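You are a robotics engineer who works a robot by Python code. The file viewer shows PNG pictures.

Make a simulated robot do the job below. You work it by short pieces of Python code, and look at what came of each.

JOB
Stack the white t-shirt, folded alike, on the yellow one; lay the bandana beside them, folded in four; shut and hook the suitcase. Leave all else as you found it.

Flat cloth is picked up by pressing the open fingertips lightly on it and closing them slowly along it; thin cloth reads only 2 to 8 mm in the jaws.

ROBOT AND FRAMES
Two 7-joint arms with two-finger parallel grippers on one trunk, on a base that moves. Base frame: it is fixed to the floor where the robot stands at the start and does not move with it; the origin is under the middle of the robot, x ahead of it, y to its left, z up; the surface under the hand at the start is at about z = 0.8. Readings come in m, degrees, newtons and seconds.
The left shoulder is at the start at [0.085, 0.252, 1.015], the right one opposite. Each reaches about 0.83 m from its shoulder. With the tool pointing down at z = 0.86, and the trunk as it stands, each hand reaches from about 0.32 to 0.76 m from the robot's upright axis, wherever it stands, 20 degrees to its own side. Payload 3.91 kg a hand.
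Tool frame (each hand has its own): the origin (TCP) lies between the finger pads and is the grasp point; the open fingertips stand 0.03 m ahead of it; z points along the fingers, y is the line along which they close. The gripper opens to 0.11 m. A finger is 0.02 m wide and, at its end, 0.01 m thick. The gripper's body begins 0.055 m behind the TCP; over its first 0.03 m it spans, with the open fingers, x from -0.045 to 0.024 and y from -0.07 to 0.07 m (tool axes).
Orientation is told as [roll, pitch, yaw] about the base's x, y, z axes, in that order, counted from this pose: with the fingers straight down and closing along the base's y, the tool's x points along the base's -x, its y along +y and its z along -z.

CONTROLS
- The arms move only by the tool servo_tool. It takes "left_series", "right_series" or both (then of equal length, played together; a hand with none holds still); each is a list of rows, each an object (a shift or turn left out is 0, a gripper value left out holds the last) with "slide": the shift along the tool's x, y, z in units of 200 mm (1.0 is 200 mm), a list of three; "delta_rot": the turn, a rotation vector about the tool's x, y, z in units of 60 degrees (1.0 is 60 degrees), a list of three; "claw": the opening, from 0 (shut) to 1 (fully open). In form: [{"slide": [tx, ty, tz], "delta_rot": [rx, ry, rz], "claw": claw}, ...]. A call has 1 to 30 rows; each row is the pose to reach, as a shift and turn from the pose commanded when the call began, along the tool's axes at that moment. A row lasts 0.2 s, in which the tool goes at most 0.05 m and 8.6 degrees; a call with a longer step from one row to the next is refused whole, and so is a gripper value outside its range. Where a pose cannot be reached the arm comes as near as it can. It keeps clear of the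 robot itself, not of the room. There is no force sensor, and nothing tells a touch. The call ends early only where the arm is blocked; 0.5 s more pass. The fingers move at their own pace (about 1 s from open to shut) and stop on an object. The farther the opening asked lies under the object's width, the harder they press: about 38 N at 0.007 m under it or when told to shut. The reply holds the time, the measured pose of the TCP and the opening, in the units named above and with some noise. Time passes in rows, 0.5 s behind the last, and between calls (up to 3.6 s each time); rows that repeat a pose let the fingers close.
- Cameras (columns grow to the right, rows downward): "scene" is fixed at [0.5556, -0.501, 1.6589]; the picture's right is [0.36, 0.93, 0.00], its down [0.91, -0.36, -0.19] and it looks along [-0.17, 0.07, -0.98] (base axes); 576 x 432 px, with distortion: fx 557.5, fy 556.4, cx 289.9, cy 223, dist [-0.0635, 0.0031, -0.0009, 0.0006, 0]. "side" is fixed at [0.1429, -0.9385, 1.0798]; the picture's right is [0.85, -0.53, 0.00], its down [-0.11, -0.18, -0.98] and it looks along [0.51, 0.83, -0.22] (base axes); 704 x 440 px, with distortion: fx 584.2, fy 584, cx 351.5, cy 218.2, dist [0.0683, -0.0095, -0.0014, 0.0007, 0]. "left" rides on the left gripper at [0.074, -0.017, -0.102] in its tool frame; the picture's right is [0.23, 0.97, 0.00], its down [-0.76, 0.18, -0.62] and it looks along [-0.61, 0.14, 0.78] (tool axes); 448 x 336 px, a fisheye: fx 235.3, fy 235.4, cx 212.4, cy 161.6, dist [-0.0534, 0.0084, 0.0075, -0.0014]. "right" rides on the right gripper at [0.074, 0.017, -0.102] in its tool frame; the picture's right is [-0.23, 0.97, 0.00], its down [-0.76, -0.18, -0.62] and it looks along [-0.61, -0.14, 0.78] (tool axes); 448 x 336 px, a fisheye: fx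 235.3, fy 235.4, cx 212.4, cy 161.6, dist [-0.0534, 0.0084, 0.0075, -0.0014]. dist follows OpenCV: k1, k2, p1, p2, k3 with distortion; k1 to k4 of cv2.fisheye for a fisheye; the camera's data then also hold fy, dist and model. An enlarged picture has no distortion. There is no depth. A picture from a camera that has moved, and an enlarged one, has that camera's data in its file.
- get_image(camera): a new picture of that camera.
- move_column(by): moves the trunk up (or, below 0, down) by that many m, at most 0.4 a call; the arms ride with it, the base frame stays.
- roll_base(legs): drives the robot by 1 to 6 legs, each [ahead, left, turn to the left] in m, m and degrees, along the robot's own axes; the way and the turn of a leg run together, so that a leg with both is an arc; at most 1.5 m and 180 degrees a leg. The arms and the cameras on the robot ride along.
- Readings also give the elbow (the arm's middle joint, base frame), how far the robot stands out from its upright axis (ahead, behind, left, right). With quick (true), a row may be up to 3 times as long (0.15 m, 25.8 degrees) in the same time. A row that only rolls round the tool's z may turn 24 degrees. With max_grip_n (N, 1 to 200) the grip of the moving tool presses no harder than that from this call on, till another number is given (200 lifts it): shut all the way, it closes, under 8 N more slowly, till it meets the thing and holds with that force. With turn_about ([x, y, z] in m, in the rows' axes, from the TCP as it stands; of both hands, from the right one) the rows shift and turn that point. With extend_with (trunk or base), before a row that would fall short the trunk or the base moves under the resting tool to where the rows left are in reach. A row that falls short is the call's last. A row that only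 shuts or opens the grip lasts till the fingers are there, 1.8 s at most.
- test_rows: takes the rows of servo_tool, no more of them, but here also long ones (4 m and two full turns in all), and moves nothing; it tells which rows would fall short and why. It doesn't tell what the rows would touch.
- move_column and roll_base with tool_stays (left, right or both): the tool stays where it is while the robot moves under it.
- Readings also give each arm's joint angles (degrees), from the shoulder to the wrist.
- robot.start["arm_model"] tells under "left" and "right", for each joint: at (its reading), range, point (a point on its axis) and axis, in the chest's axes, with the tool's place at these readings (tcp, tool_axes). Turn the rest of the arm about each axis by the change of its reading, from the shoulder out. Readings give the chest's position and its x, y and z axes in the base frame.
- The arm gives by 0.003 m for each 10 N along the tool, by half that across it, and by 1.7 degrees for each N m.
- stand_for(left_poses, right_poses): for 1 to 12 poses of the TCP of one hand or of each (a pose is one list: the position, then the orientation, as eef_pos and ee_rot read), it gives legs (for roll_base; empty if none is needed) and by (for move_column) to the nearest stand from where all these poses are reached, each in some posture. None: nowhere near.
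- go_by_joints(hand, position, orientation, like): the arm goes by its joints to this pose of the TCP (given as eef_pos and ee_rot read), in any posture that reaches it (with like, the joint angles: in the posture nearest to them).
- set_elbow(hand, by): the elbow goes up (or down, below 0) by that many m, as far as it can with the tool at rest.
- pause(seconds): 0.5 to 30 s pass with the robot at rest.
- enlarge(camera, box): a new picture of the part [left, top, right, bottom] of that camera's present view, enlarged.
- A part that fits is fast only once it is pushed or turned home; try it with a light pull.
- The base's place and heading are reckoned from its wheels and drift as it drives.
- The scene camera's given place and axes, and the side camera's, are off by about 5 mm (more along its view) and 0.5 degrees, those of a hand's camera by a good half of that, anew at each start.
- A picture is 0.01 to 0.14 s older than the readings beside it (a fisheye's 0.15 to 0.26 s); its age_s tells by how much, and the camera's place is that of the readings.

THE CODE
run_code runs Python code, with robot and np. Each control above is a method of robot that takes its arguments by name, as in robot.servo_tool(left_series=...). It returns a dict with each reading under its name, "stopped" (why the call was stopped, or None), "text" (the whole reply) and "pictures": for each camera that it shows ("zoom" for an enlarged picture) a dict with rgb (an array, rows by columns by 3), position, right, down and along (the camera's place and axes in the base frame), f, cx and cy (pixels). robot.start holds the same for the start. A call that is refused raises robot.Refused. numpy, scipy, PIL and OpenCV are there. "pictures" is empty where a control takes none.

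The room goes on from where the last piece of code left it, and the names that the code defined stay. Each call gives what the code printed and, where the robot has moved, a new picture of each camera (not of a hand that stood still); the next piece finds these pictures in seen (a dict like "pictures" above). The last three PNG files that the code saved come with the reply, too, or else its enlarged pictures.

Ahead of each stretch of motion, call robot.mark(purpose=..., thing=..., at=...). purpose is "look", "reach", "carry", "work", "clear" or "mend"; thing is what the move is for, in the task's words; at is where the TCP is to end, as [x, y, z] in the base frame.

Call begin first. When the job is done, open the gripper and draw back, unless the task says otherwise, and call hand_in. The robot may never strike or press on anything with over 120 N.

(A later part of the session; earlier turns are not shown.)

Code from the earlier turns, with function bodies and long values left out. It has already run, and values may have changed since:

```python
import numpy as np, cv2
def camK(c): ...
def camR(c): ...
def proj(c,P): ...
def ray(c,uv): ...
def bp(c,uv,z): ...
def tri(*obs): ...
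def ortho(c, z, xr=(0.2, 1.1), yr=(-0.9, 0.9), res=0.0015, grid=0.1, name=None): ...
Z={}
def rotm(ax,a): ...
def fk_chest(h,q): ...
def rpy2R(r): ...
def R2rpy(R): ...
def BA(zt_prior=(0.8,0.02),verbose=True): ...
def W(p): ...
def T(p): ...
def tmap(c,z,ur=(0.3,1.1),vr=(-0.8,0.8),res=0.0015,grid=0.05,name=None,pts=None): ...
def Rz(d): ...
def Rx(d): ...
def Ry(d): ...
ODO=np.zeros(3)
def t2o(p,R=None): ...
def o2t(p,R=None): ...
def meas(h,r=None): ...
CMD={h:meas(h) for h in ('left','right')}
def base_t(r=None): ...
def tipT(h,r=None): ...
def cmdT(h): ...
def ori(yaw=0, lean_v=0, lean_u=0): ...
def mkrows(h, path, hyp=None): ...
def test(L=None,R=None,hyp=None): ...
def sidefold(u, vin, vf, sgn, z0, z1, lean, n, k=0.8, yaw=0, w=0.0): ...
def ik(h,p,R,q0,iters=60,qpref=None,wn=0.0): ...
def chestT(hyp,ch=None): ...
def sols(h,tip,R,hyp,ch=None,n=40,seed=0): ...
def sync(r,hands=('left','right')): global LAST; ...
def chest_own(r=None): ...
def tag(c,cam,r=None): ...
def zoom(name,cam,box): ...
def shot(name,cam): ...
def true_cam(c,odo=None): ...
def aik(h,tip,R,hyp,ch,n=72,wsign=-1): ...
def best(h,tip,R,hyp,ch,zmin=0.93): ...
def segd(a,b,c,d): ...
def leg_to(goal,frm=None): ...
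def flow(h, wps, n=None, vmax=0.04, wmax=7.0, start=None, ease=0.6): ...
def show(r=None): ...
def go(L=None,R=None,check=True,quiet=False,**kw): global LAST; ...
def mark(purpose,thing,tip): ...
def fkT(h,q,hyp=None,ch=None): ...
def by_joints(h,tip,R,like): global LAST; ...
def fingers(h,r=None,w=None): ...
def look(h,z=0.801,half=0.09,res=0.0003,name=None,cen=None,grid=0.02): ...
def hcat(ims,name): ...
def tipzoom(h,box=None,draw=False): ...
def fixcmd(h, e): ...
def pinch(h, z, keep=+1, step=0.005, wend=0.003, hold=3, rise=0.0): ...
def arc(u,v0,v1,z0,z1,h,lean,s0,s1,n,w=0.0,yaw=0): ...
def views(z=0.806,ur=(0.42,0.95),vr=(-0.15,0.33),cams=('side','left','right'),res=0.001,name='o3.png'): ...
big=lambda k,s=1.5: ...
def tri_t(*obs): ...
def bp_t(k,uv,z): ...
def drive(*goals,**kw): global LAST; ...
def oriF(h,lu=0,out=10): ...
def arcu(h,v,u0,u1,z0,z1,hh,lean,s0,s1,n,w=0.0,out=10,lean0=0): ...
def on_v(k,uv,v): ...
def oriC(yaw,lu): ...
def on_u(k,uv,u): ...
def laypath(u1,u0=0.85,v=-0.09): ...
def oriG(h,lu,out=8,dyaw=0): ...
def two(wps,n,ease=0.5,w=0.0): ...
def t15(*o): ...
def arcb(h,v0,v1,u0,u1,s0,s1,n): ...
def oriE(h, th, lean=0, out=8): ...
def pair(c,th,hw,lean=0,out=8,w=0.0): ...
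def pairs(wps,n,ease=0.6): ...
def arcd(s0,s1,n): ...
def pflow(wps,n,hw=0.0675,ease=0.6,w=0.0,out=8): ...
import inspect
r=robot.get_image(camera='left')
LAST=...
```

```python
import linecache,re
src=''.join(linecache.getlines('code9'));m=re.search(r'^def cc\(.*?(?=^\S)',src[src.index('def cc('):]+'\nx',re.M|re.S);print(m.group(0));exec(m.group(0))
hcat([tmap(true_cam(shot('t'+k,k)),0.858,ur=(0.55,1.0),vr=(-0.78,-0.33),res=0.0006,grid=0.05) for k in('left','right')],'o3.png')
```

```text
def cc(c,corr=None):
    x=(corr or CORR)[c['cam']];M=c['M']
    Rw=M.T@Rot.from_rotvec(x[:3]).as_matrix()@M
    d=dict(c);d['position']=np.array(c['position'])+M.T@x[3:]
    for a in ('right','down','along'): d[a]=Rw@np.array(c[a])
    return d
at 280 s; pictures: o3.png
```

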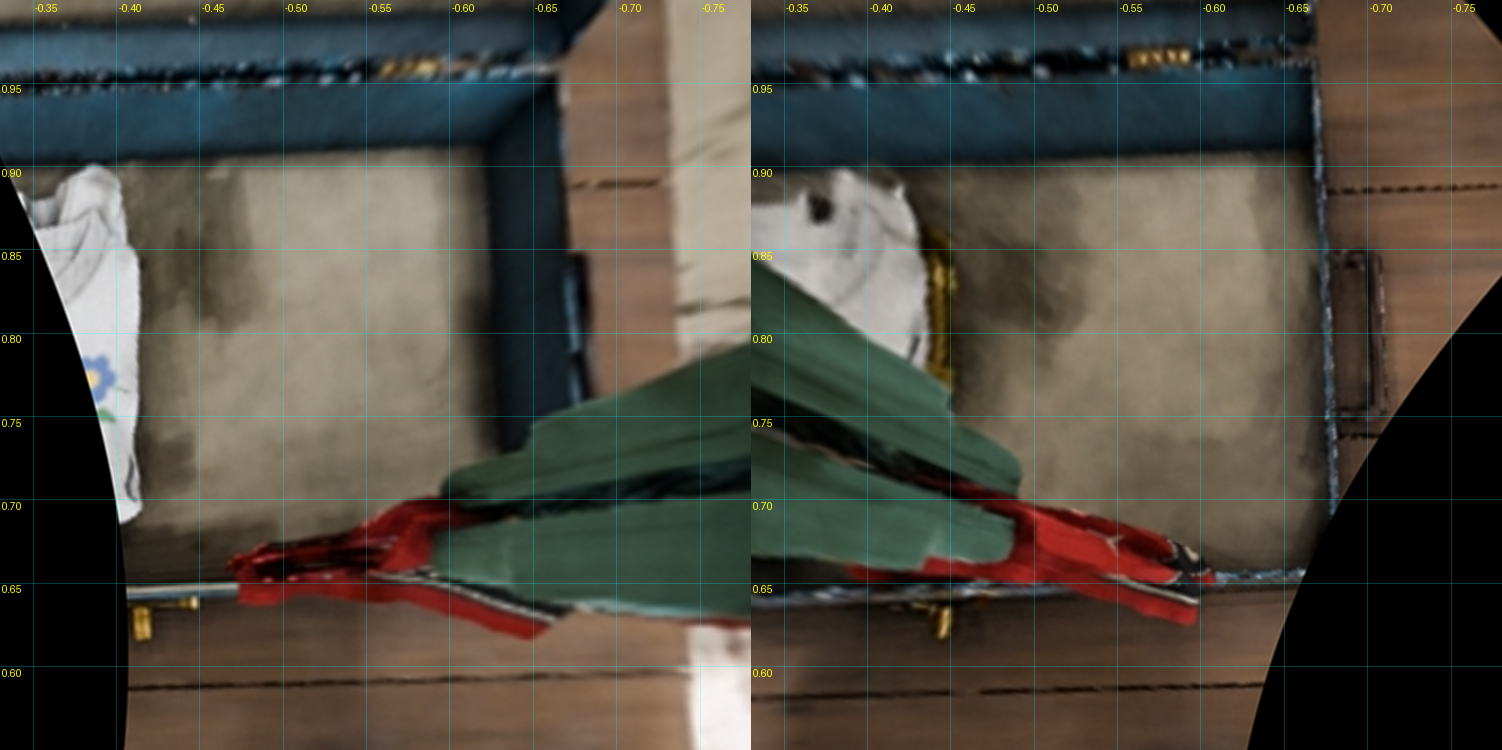

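```python
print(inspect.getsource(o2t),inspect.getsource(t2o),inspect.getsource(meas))
for h in('left','right'):
    c=Z['t'+h];p,Rm=meas(h,LAST);off=np.array([0.074,-0.017 if h=='left' else 0.017,-0.102])
    print(h,(np.array(c['position'])-(p+Rm@off))*1000)
print(list(Z.keys())[-60:])
hcat([tmap(true_cam(Z['s']),0.858,ur=(0.55,1.0),vr=(-0.78,-0.33),res=0.0006,grid=0.05),tmap(true_cam(Z['sd']),0.858,ur=(0.55,1.0),vr=(-0.78,-0.33),res=0.0006,grid=0.05)],'o3.png')
```

```text
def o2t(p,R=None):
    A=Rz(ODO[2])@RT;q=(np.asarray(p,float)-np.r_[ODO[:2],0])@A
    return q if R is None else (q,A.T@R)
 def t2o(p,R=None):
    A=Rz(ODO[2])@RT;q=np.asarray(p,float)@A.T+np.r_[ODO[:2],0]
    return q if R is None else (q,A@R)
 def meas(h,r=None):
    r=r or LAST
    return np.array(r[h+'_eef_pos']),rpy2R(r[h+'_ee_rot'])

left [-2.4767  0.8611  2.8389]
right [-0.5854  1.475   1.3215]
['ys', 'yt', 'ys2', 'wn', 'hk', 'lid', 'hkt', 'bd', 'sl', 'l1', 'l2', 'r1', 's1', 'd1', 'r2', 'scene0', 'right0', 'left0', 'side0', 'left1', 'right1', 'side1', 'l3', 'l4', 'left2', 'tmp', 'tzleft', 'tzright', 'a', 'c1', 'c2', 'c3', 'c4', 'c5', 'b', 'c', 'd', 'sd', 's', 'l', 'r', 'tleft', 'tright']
at 280 s; pictures: o3.png
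```

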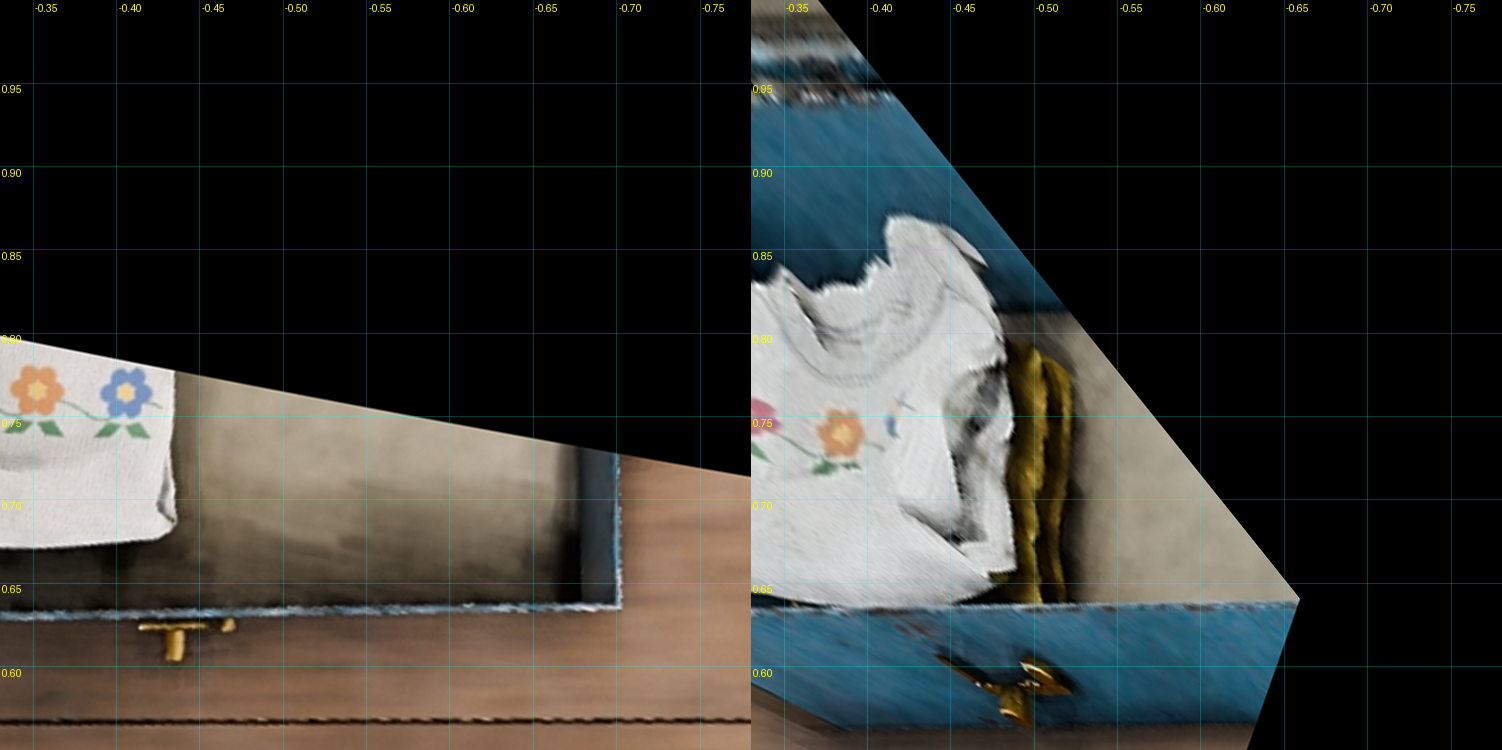

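```python
th_=1.65
t_=W(np.array([0.657,-0.682,0]))-Rz(th_)@W(np.array([0.6365,-0.702,0]))
ODO[:]=[t_[0],t_[1],th_];print(ODO)
for h in('left','right'):
    p,Rm=meas(h,LAST);CMD[h]=(np.array([p[0],p[1],CMD[h][0][2]]),Rz(-0.3)@CMD[h][1])
show();print(base_t())
hcat([tmap(true_cam(shot('t'+k,k)),0.858,ur=(0.55,1.0),vr=(-0.78,-0.33),res=0.0006,grid=0.05) for k in('left','right')],'o3.png')
a_,b_=cmdT('left'),cmdT('right');d_=a_[0]-b_[0];print((a_[0]+b_[0])/2,np.linalg.norm(d_),np.degrees(np.arctan2(-d_[0],d_[1])))
```

```text
[0.0008 0.0013 1.65  ]
left tip [ 0.6626 -0.487   1.051 ] err mm [0.  0.1 1. ] rot err [ 0.1 -0.  -0.1] w 0.0026 q [86.0, 24.7, -69.5, 102.2, 82.7, -99.1, -15.9] elbow [ 0.6  -0.17  1.18]
right tip [ 0.639  -0.62    1.0452] err mm [-0.   0.2 -4.8] rot err [0.3 0.  0.1] w 0.0038 q [90.4, 29.0, -76.1, 103.9, 86.7, -93.1, -16.1] elbow [ 0.48 -0.91  1.21]
[ 0.23   -0.4787 -8.95  ]
[ 0.6508 -0.5536  1.05  ] 0.1351583976357918 -10.055253135591615
at 280 s; pictures: o3.png
```

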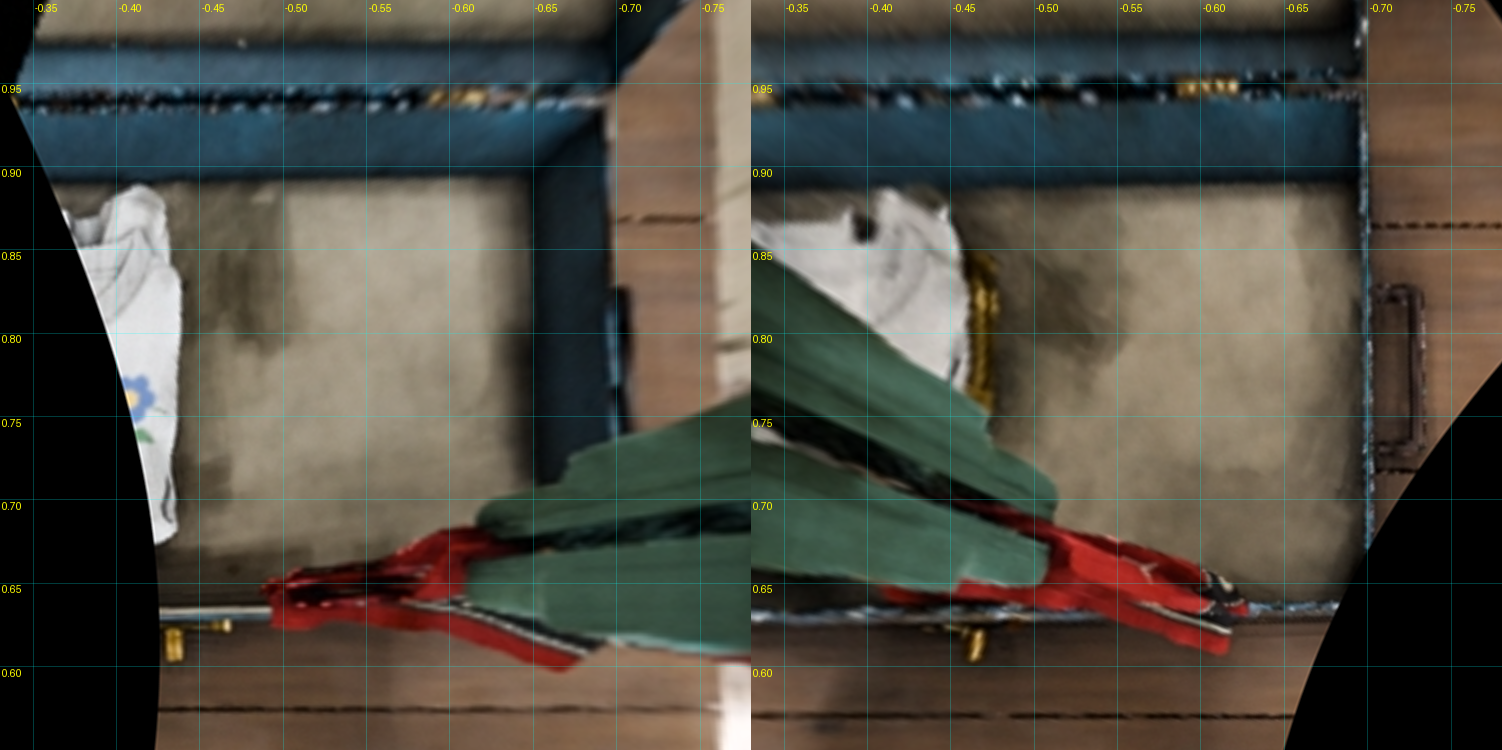

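```python
cH=np.array([0.6508,-0.5536,1.05]);VB=-0.570
for le in(-4,-8,-12):
    wp=[(cH,-10,0),([0.680,VB,1.01],0,0),([0.700,VB,0.955],1,0),([0.752,VB,0.895],1,le/2),([0.808,VB,0.84],1,le),([0.838,VB,0.81],1,le)]
    L,R=pflow(wp,15,ease=0.5)
    print(le,test(L,R))
```

```text
-4 right hand would fall short: row 14, 15 (row 14: the arm is stretched; short by 0.015 m and 0.0 degrees; the last pose is in reach with the trunk moved by -0.1 m; with extend_with the robot looks for a place from which the rows are in reach)
-8 right hand would fall short: row 15 (row 15: the arm is stretched; short by 0.012 m and 0.0 degrees; the last pose is in reach with the trunk moved by -0.1 m; with extend_with the robot looks for a place from which the rows are in reach)
-12 every row is in reach
at 280 s; pictures: scene, side
```

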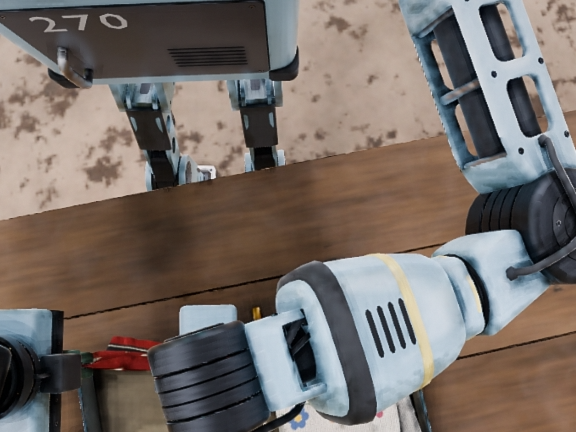

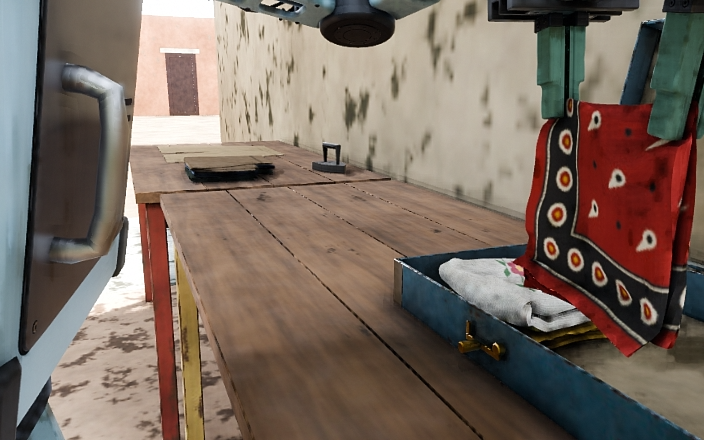

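```python
wp=[(cH,-10,0),([0.674,VB,1.02],0,0),([0.688,VB,0.958],1,0),([0.738,VB,0.897],1,-2),([0.794,VB,0.845],1,-5),([0.820,VB,0.818],1,-7)]
L,R=pflow(wp,16,ease=0.5)
mark('carry','bandana',L[-1][0])
r=go(L,R)
hcat([look('left',z=0.806,half=0.14,res=0.0004,cen=[0.77,-0.57],grid=0.05),look('right',z=0.806,half=0.14,res=0.0004,cen=[0.77,-0.57],grid=0.05)],'o3.png')
```

```text
left tip [ 0.8173 -0.502   0.8207] err mm [-1.5  0.6  2.7] rot err [-0.1 -0.1  0.2] w 0.0027 q [72.8, 8.3, -77.0, 50.0, 63.4, -68.7, -38.0] elbow [ 0.58 -0.26  1.1 ]
right tip [ 0.8219 -0.6338  0.8137] err mm [ 0.7  3.6 -4.3] rot err [ 0.4  0.  -0. ] w 0.0038 q [76.8, -2.8, -79.7, 23.7, 76.8, -64.5, -74.5] elbow [ 0.51 -0.73  1.13]
at 284 s; pictures: scene, right, left, side, o3.png
```

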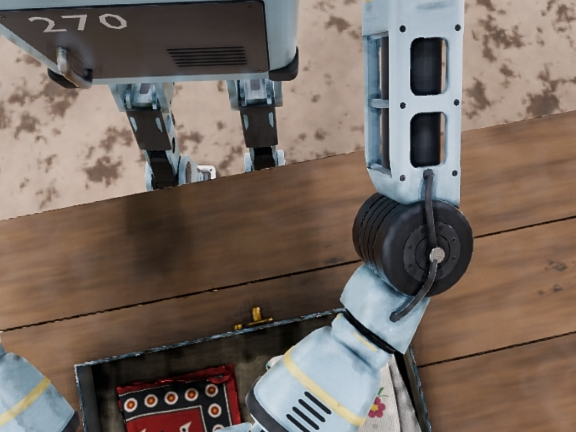

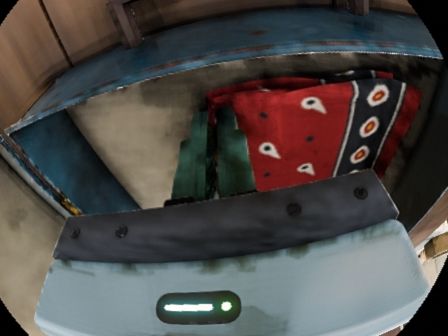

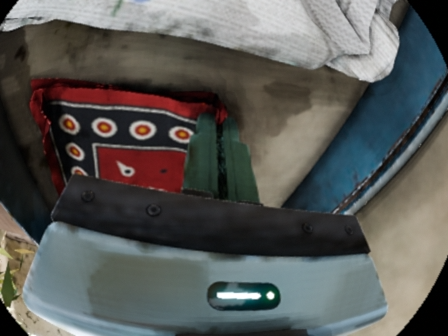

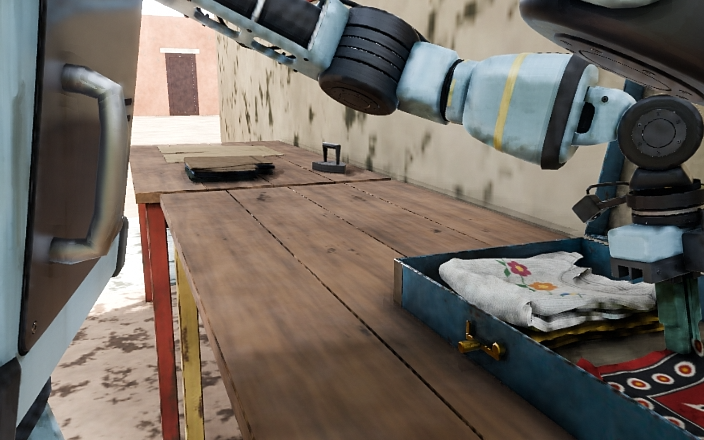

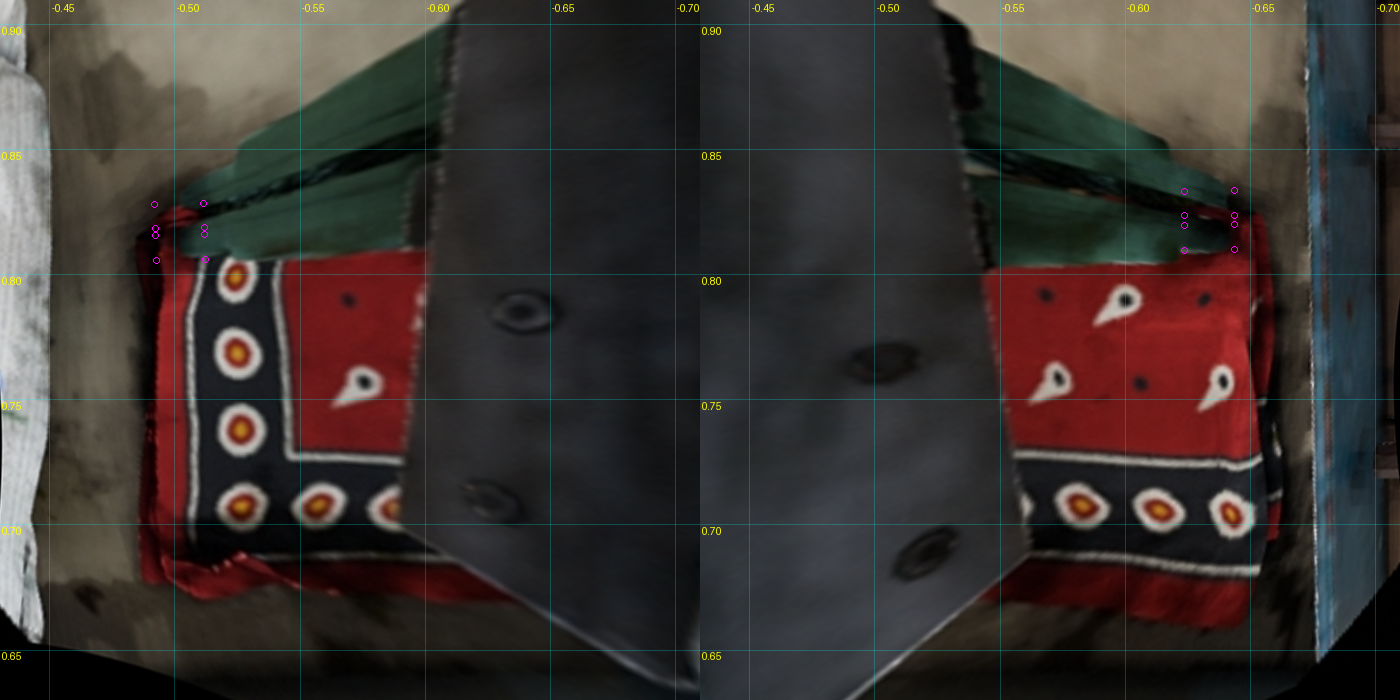

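```python
show()
def relpath(h):
    p,Rm,w=cmdT(h);dz=0.003 if h=='right' else -0.002
    Ra=oriE(h,1,-9);Rb=oriE(h,1,-15);Rc=oriE(h,1,-18)
    A=flow(h,[(np.array([p[0]+0.004,p[1],0.812+dz]),Ra,0.0)],n=2)
    B=[(np.array([p[0]+0.004+w_/2,p[1],0.812+dz+w_*0.08]),oriE(h,1,-9-w_*150),w_) for w_ in(0.012,0.022,0.030)]
    C=flow(h,[(np.array([p[0]+0.036,p[1],0.824+dz]),Rc,0.030),(np.array([p[0]+0.034,p[1],0.86]),Rc,0.030),(np.array([p[0]-0.01,p[1],0.93]),Rb,0.030)],start=B[-1],n=7,ease=0.4)
    return A+B+[B[-1]]+C
L=relpath('left');R=relpath('right');print(test(L,R))
```

```text
left tip [ 0.8173 -0.502   0.8207] err mm [-1.5  0.6  2.7] rot err [-0.1 -0.1  0.2] w 0.0027 q [72.8, 8.3, -77.0, 50.0, 63.4, -68.7, -38.0] elbow [ 0.58 -0.26  1.1 ]
right tip [ 0.8219 -0.6338  0.8137] err mm [ 0.7  3.6 -4.3] rot err [ 0.4  0.  -0. ] w 0.0038 q [76.8, -2.8, -79.7, 23.7, 76.8, -64.5, -74.5] elbow [ 0.51 -0.73  1.13]
every row is in reach
at 284 s; pictures: scene, side
```

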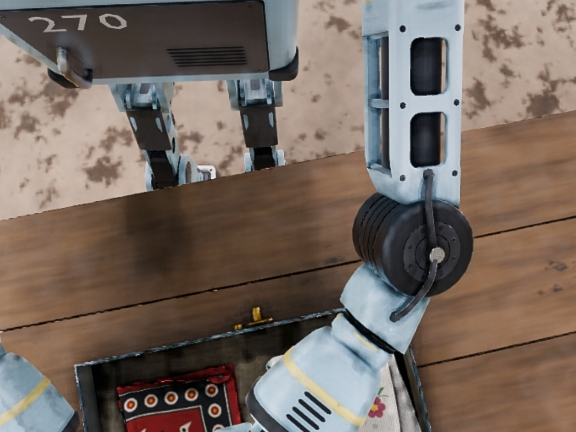

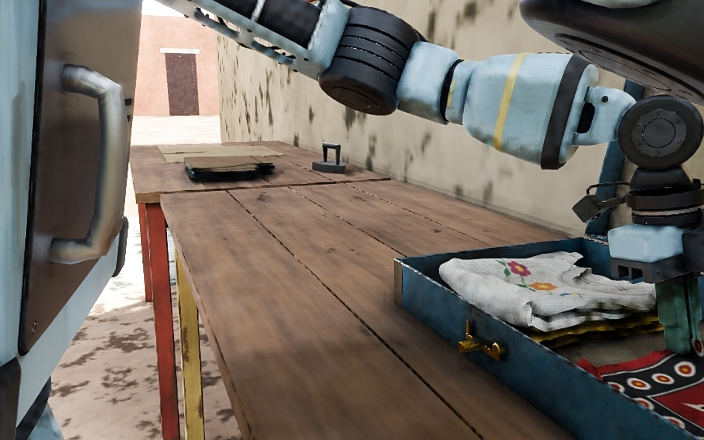

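```python
mark('clear','bandana',L[-1][0])
r=go(L,R)
hcat([look('left',z=0.808,half=0.14,res=0.0004,cen=[0.77,-0.57],grid=0.05),look('right',z=0.808,half=0.14,res=0.0004,cen=[0.77,-0.57],grid=0.05)],'o3.png')
```

```text
left tip [ 0.8082 -0.5022  0.9325] err mm [-0.6  0.3  2.5] rot err [ 0.3 -0.2 -0.2] w 0.0299 q [80.0, 17.6, -77.7, 75.8, 59.3, -77.9, -22.0] elbow [ 0.59 -0.21  1.15]
right tip [ 0.8088 -0.6364  0.9267] err mm [-2.4  1.1 -3.3] rot err [ 0.1  0.1 -0.1] w 0.0304 q [84.0, 16.4, -82.6, 66.4, 71.4, -69.8, -48.7] elbow [ 0.5  -0.84  1.17]
at 288 s; pictures: scene, right, left, side, o3.png
```

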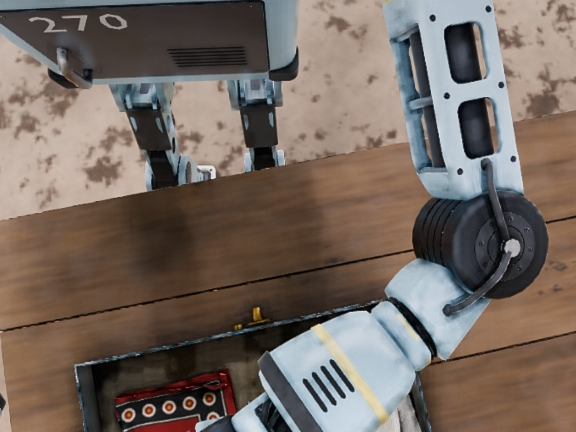

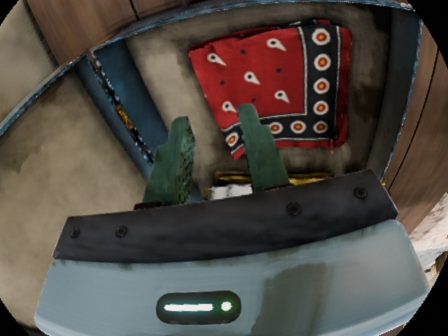

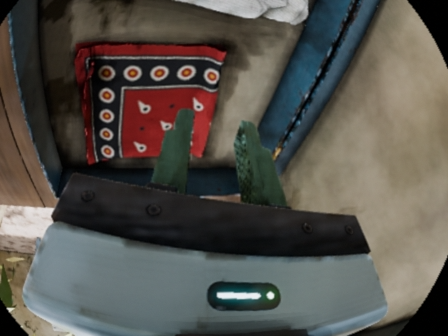

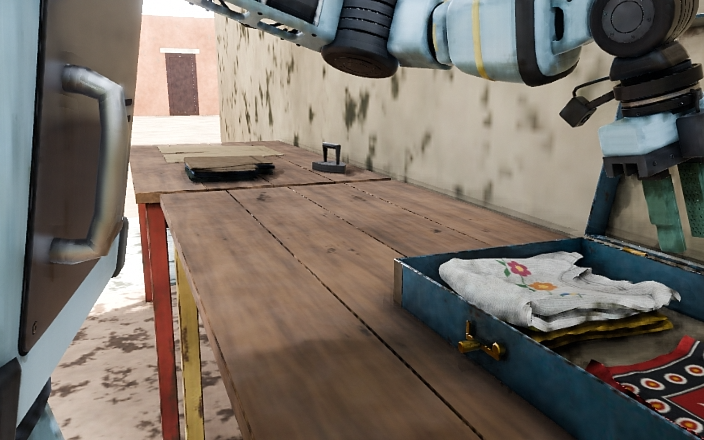

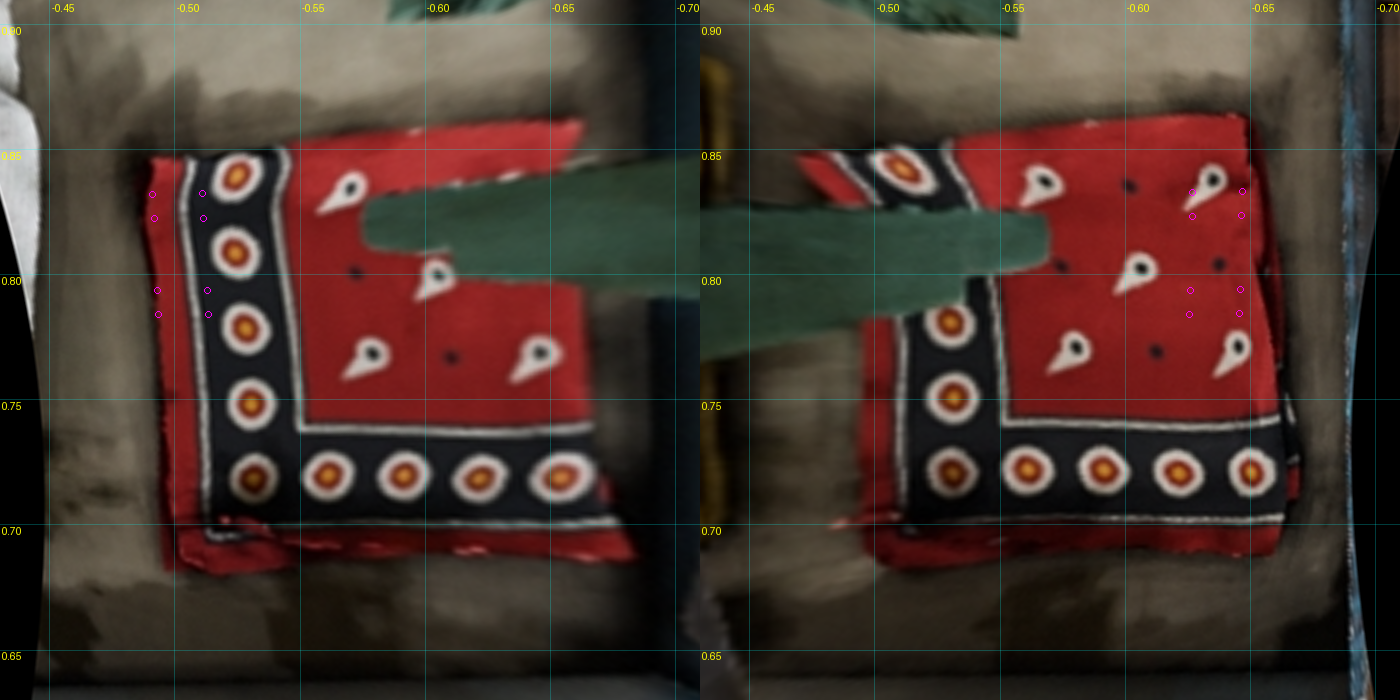

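```python
zoom('a','side',[540,310,704,440]);big('a',1.3).save('o1.png')
zoom('b','left',[60,25,240,180]);zoom('c','right',[180,5,370,175]);hcat([big('b',1.6),big('c',1.6)],'o2.png')
zoom('hk2','side',[440,310,530,375]);zoom('hk3','scene',[220,290,290,345]);hcat([big('hk2',1.3),big('hk3',1.3)],'o3.png')
```

```text
at 288 s; pictures: o1.png, o2.png, o3.png
```

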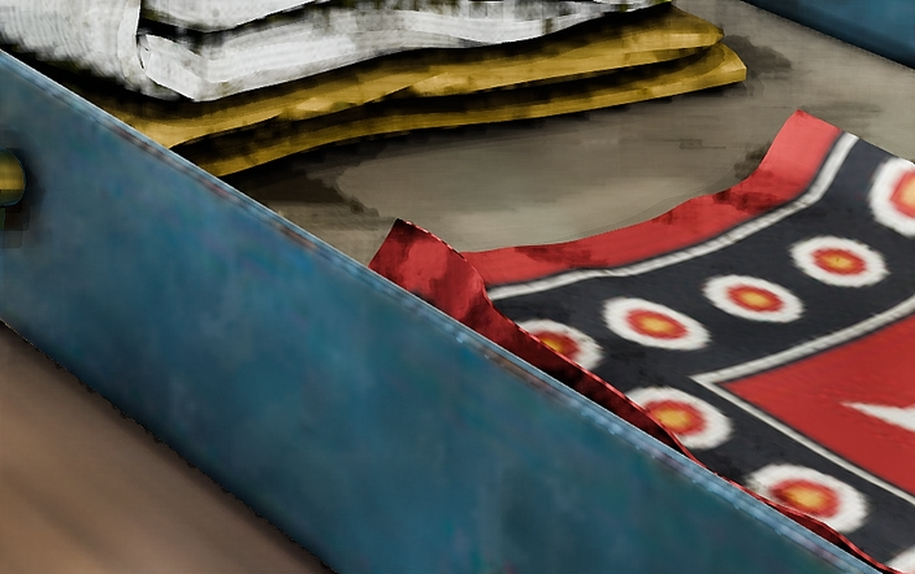

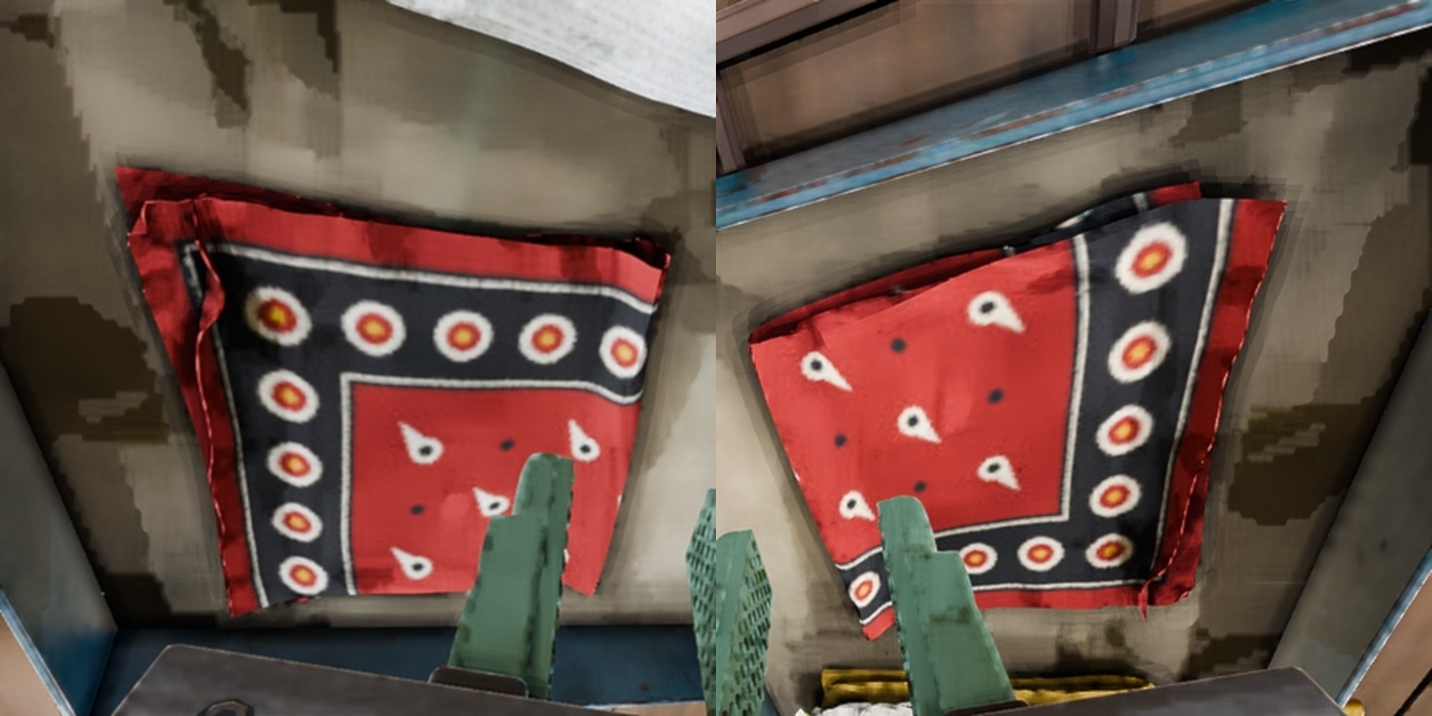

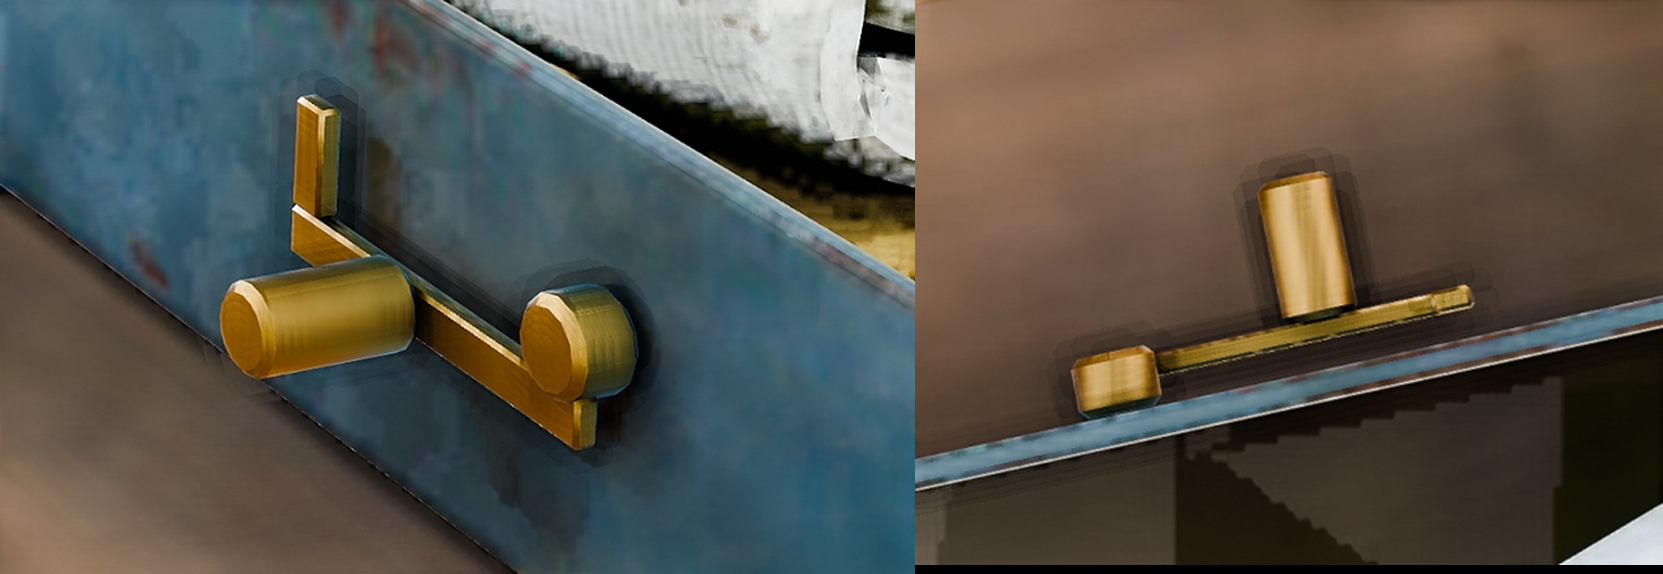

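```python
print('curl',tri_t(('a',400/1.3,220/1.3),('b',205/1.6,195/1.6),('c',(1145-717)/1.6,618/1.6)))
print('foldL',tri_t(('a',800/1.3,111/1.3),('b',668/1.6,258/1.6),('c',(868-717)/1.6,638/1.6)))
ox=915
print('knob end',tri_t(('hk2',243/1.3,329/1.3),('hk3',(1294-ox)/1.3,178/1.3)))
print('boss end',tri_t(('hk2',548/1.3,346/1.3),('hk3',(1110-ox)/1.3,352/1.3)))
print('tip top',tri_t(('hk2',316/1.3,102/1.3),('hk3',(1452-ox)/1.3,298/1.3)))
for nme,uv in dict(knob=(243,329),boss=(548,346),bosstop=(545,290),bossbot=(552,401),tiptopL=(297,100),tiptopR=(321,115),tipbotR=(317,216),armLtop=(293,208),armLbot=(291,251),armRbot=(579,450),armRtop=(582,402)).items():
    uu={'knob':0.603,'boss':0.6225,'bosstop':0.6225,'bossbot':0.6225}.get(nme,0.623)
    print(nme,on_u('hk2',(uv[0]/1.3,uv[1]/1.3),uu))
zoom('b','left',[250,0,448,200]);zoom('c','right',[0,40,200,260]);hcat([big('b',1.6),big('c',1.6)],'o2.png')
```

```text
curl (array([ 0.7057, -0.496 ,  0.8228]), array([3.8, 2.9, 3.8]))
foldL (array([ 0.8414, -0.4838,  0.8224]), array([1.8, 1. , 1.8]))
knob end (array([ 0.6028, -0.4358,  0.8288]), array([0.2, 0.2]))
boss end (array([ 0.6221, -0.4656,  0.8365]), array([0.2, 0.2]))
tip top (array([ 0.6242, -0.416 ,  0.8449]), array([0.3, 0.3]))
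knob [[ 0.603  -0.4354  0.8285]]
boss [[ 0.6225 -0.4649  0.836 ]]
bosstop [[ 0.6225 -0.4639  0.842 ]]
bossbot [[ 0.6225 -0.4662  0.8302]]
tiptopL [[ 0.623  -0.4134  0.8442]]
tiptopR [[ 0.623  -0.4185  0.8444]]
tipbotR [[ 0.623  -0.4186  0.8319]]
armLtop [[ 0.623  -0.4135  0.8308]]
armLbot [[ 0.623  -0.4135  0.8254]]
armRbot [[ 0.623  -0.4708  0.8264]]
armRtop [[ 0.623  -0.4708  0.832 ]]
at 288 s; pictures: o2.png
```

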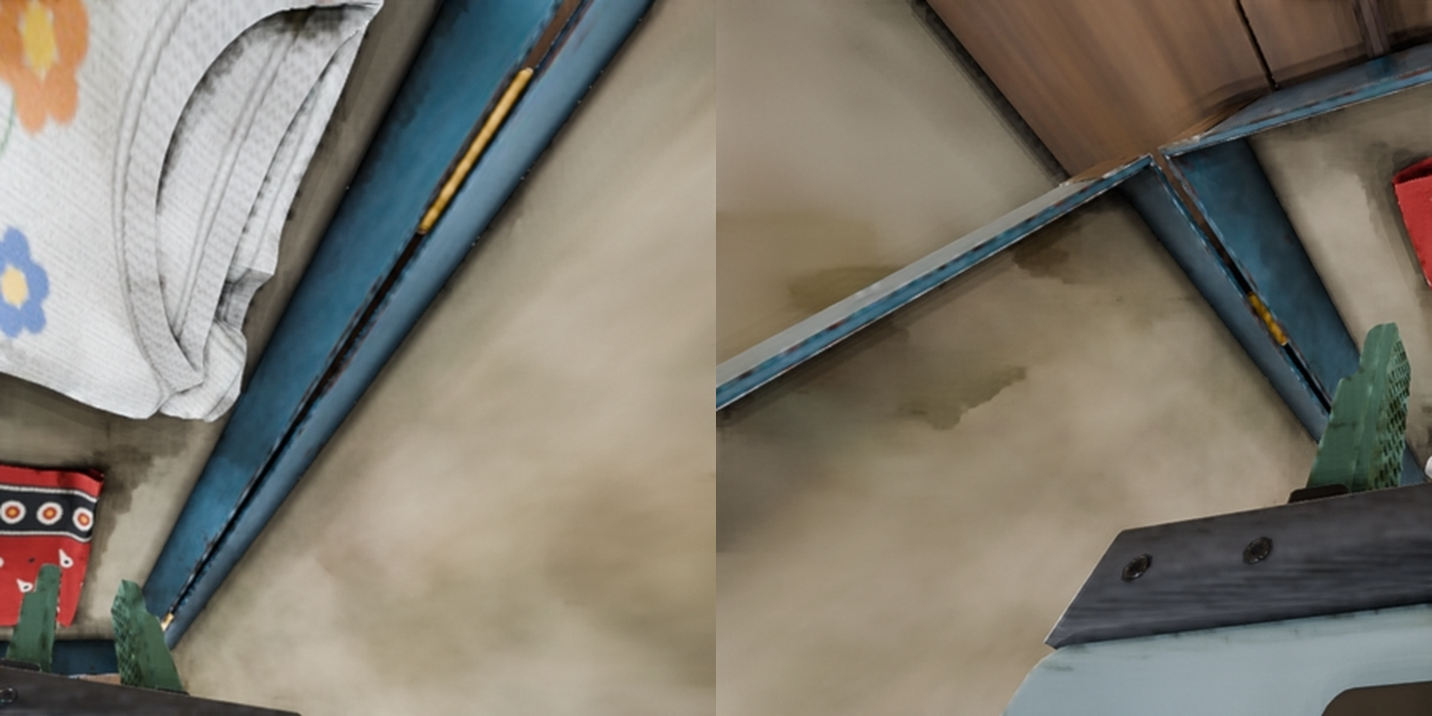

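```python
zoom('b','left',[60,25,240,180]);zoom('c','right',[180,5,370,175])
print('dot corner',tri_t(('b',277/1.6,315/1.6),('c',(1110-717)/1.6,551/1.6)))
print('inner corner',tri_t(('b',345/1.6,378/1.6),('c',(1066-717)/1.6,518/1.6)),tri_t(('b',345/1.6,378/1.6),('a',700/1.3,380/1.3)))
print('dot2',tri_t(('b',373/1.6,328/1.6),('c',(1041-717)/1.6,554/1.6)),tri_t(('b',373/1.6,328/1.6),('a',657/1.3,324/1.3)))
print('curl',tri_t(('b',205/1.6,195/1.6),('c',(1145-717)/1.6,618/1.6)),tri_t(('a',400/1.3,220/1.3),('b',205/1.6,195/1.6)))
Rs_=oriE('left',1,1,out=1)
L=flow('left',[([0.745,-0.510,0.87],oriE('left',1,-3,out=3),0.006),([0.724,-0.513,0.83],Rs_,0.0),([0.724,-0.513,0.808],Rs_,0.0)],n=9)
Rrest=oriE('right',1,-8,out=22)
R=flow('right',[([0.74,-0.72,0.965],oriE('right',1,-12,out=14),0.04),([0.66,-0.795,0.965],Rrest,0.05)],n=9)
print(test(L,R))
```

```text
dot corner (array([ 0.7198, -0.5308,  0.8088]), array([0.9, 0.9]))
inner corner (array([ 0.74  , -0.551 ,  0.8084]), array([0.6, 0.6])) (array([ 0.7388, -0.5497,  0.8095]), array([0.9, 0.9]))
dot2 (array([ 0.7496, -0.5306,  0.8082]), array([0.9, 0.9])) (array([ 0.7485, -0.5294,  0.8098]), array([0.4, 0.4]))
curl (array([ 0.7036, -0.495 ,  0.8174]), array([1.2, 1.2])) (array([ 0.7079, -0.4937,  0.8247]), array([2.1, 2.1]))
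every row is in reach
at 288 s; pictures: scene, side, 572_zoom.png, 573_zoom.png
```

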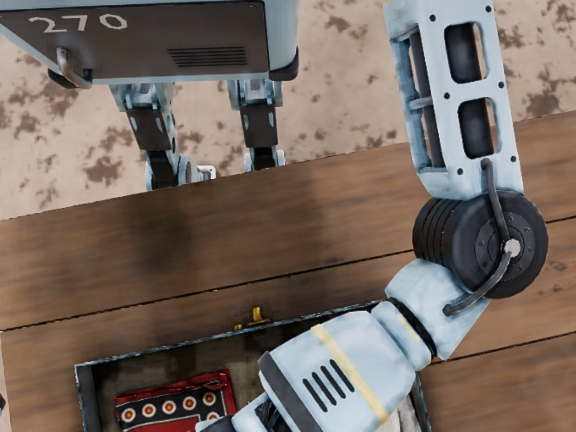

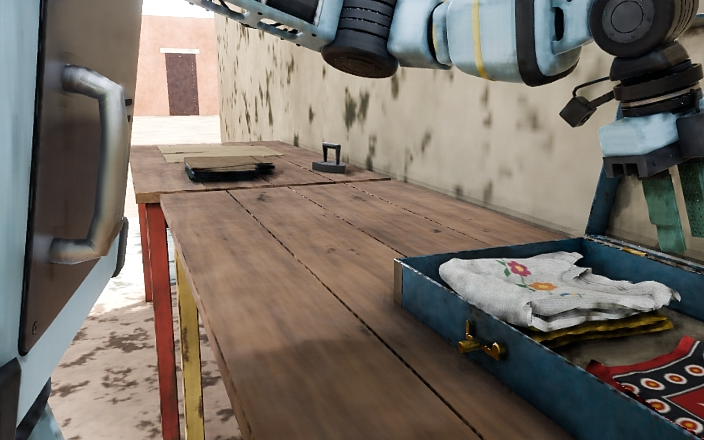

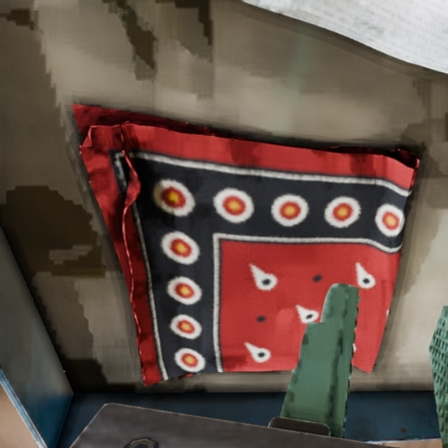

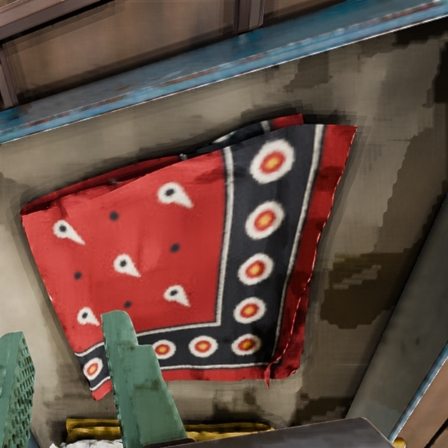

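```python
L=flow('left',[([0.745,-0.510,0.87],oriE('left',1,-3,out=3),0.006),([0.725,-0.513,0.83],Rs_,0.0),([0.725,-0.513,0.8045],Rs_,0.0)],n=9)
mark('work','bandana',L[-1][0])
r=go(L,R)
zoom('a','side',[540,290,704,440]);hcat([big('a',1.2),tipzoom('left',[120,40,300,190])],'o1.png')
```

```text
left tip [ 0.7225 -0.5135  0.8079] err mm [-2.5 -0.5  3.4] rot err [-0.  -0.   0.1] w 0.0 q [70.9, 9.6, -82.3, 64.5, 64.4, -79.6, -24.7] elbow [ 0.57 -0.25  1.09]
right tip [ 0.6585 -0.7932  0.9612] err mm [-1.5  1.8 -3.8] rot err [0.1 0.  0.3] w 0.0501 q [76.7, 55.5, -73.5, 98.5, 92.1, -71.1, -60.3] elbow [ 0.35 -1.01  1.17]
at 290 s; pictures: scene, right, left, side, o1.png
```

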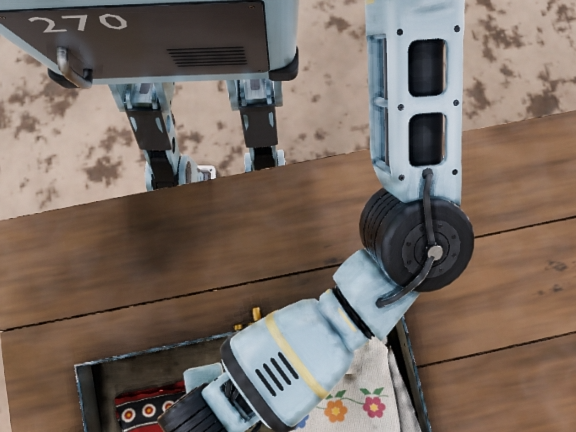

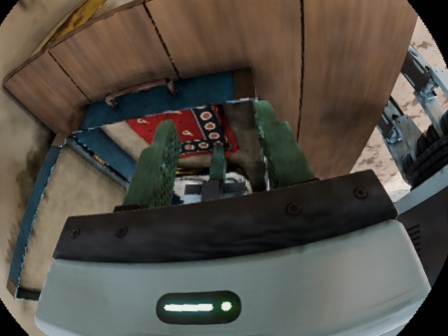

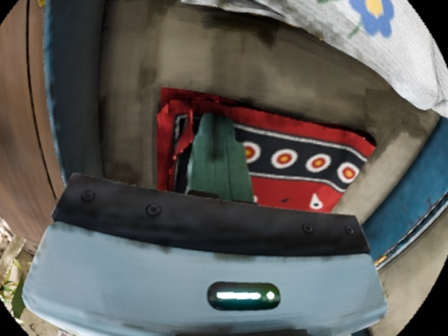

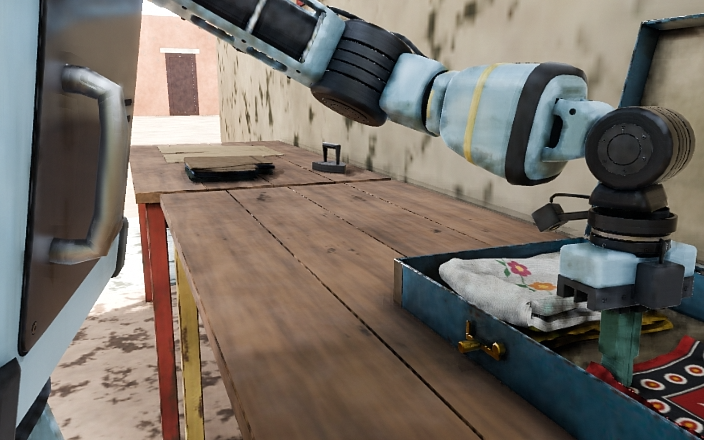

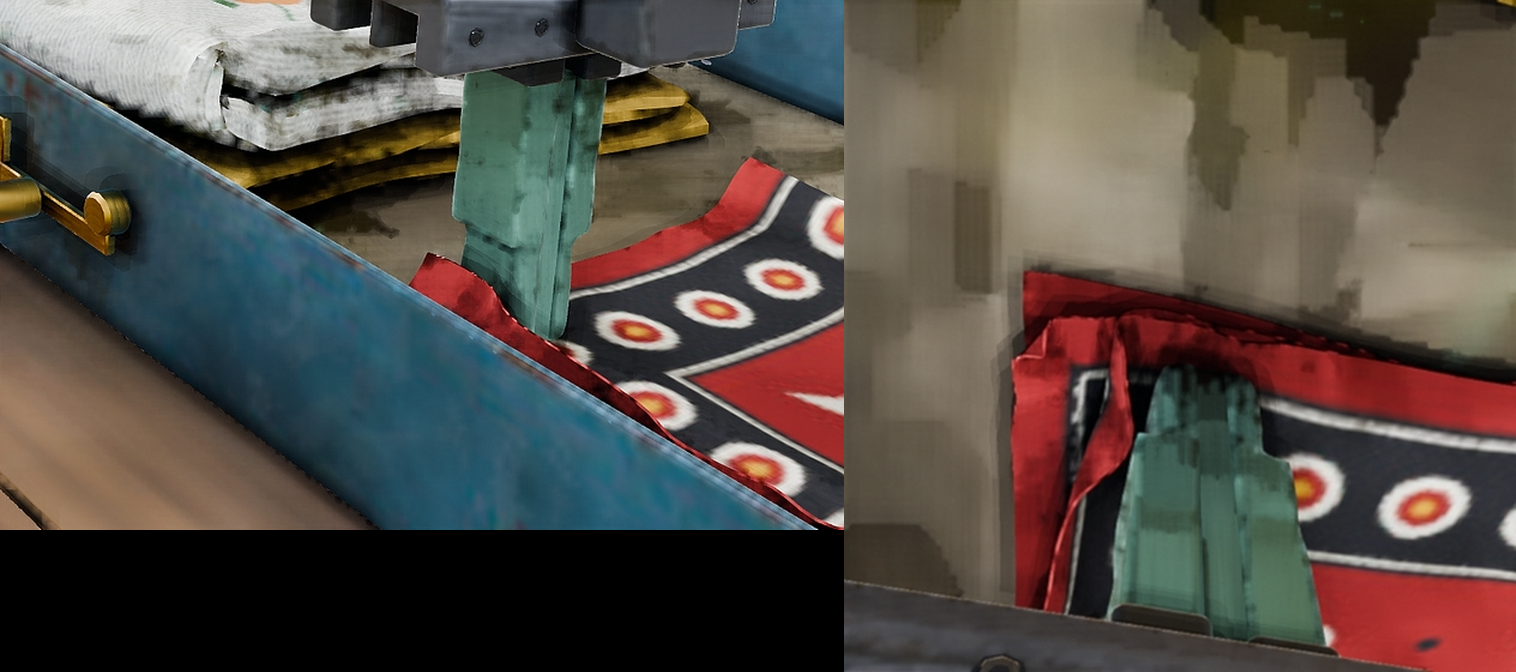

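```python
p0_=cmdT('left')[0]
P=[(p0_+[-w_/2,0,-0.0005],Rs_,w_) for w_ in(0.006,0.012,0.018,0.024,0.029)]
pe=P[-1][0]+[0,0,-0.001]
P+=[(pe,oriE('left',1,0,out=1),0.029)]*3
P+=flow('left',[(pe+[0,0,0.02],Rs_,0.029),(pe+[0.02,0.012,0.085],oriE('left',1,-6,out=1),0.035)],start=P[-1],n=4)
mark('work','bandana',pe)
r=go(P)
zoom('a','side',[540,290,704,440]);hcat([big('a',1.2),tipzoom('left',[80,10,300,190])],'o1.png')
```

```text
left tip [ 0.73   -0.502   0.8904] err mm [-0.5 -1.   2.4] rot err [-0.1 -0.2  0.1] w 0.0352 q [77.0, 16.6, -81.4, 81.8, 62.5, -85.8, -15.7] elbow [ 0.59 -0.21  1.13]
right tip [ 0.6583 -0.7935  0.9621] err mm [-1.7  1.5 -2.9] rot err [0.1 0.1 0.3] w 0.0501 q [76.7, 55.3, -73.5, 98.3, 92.1, -71.2, -60.3] elbow [ 0.36 -1.01  1.18]
at 293 s; pictures: scene, left, side, o1.png
```

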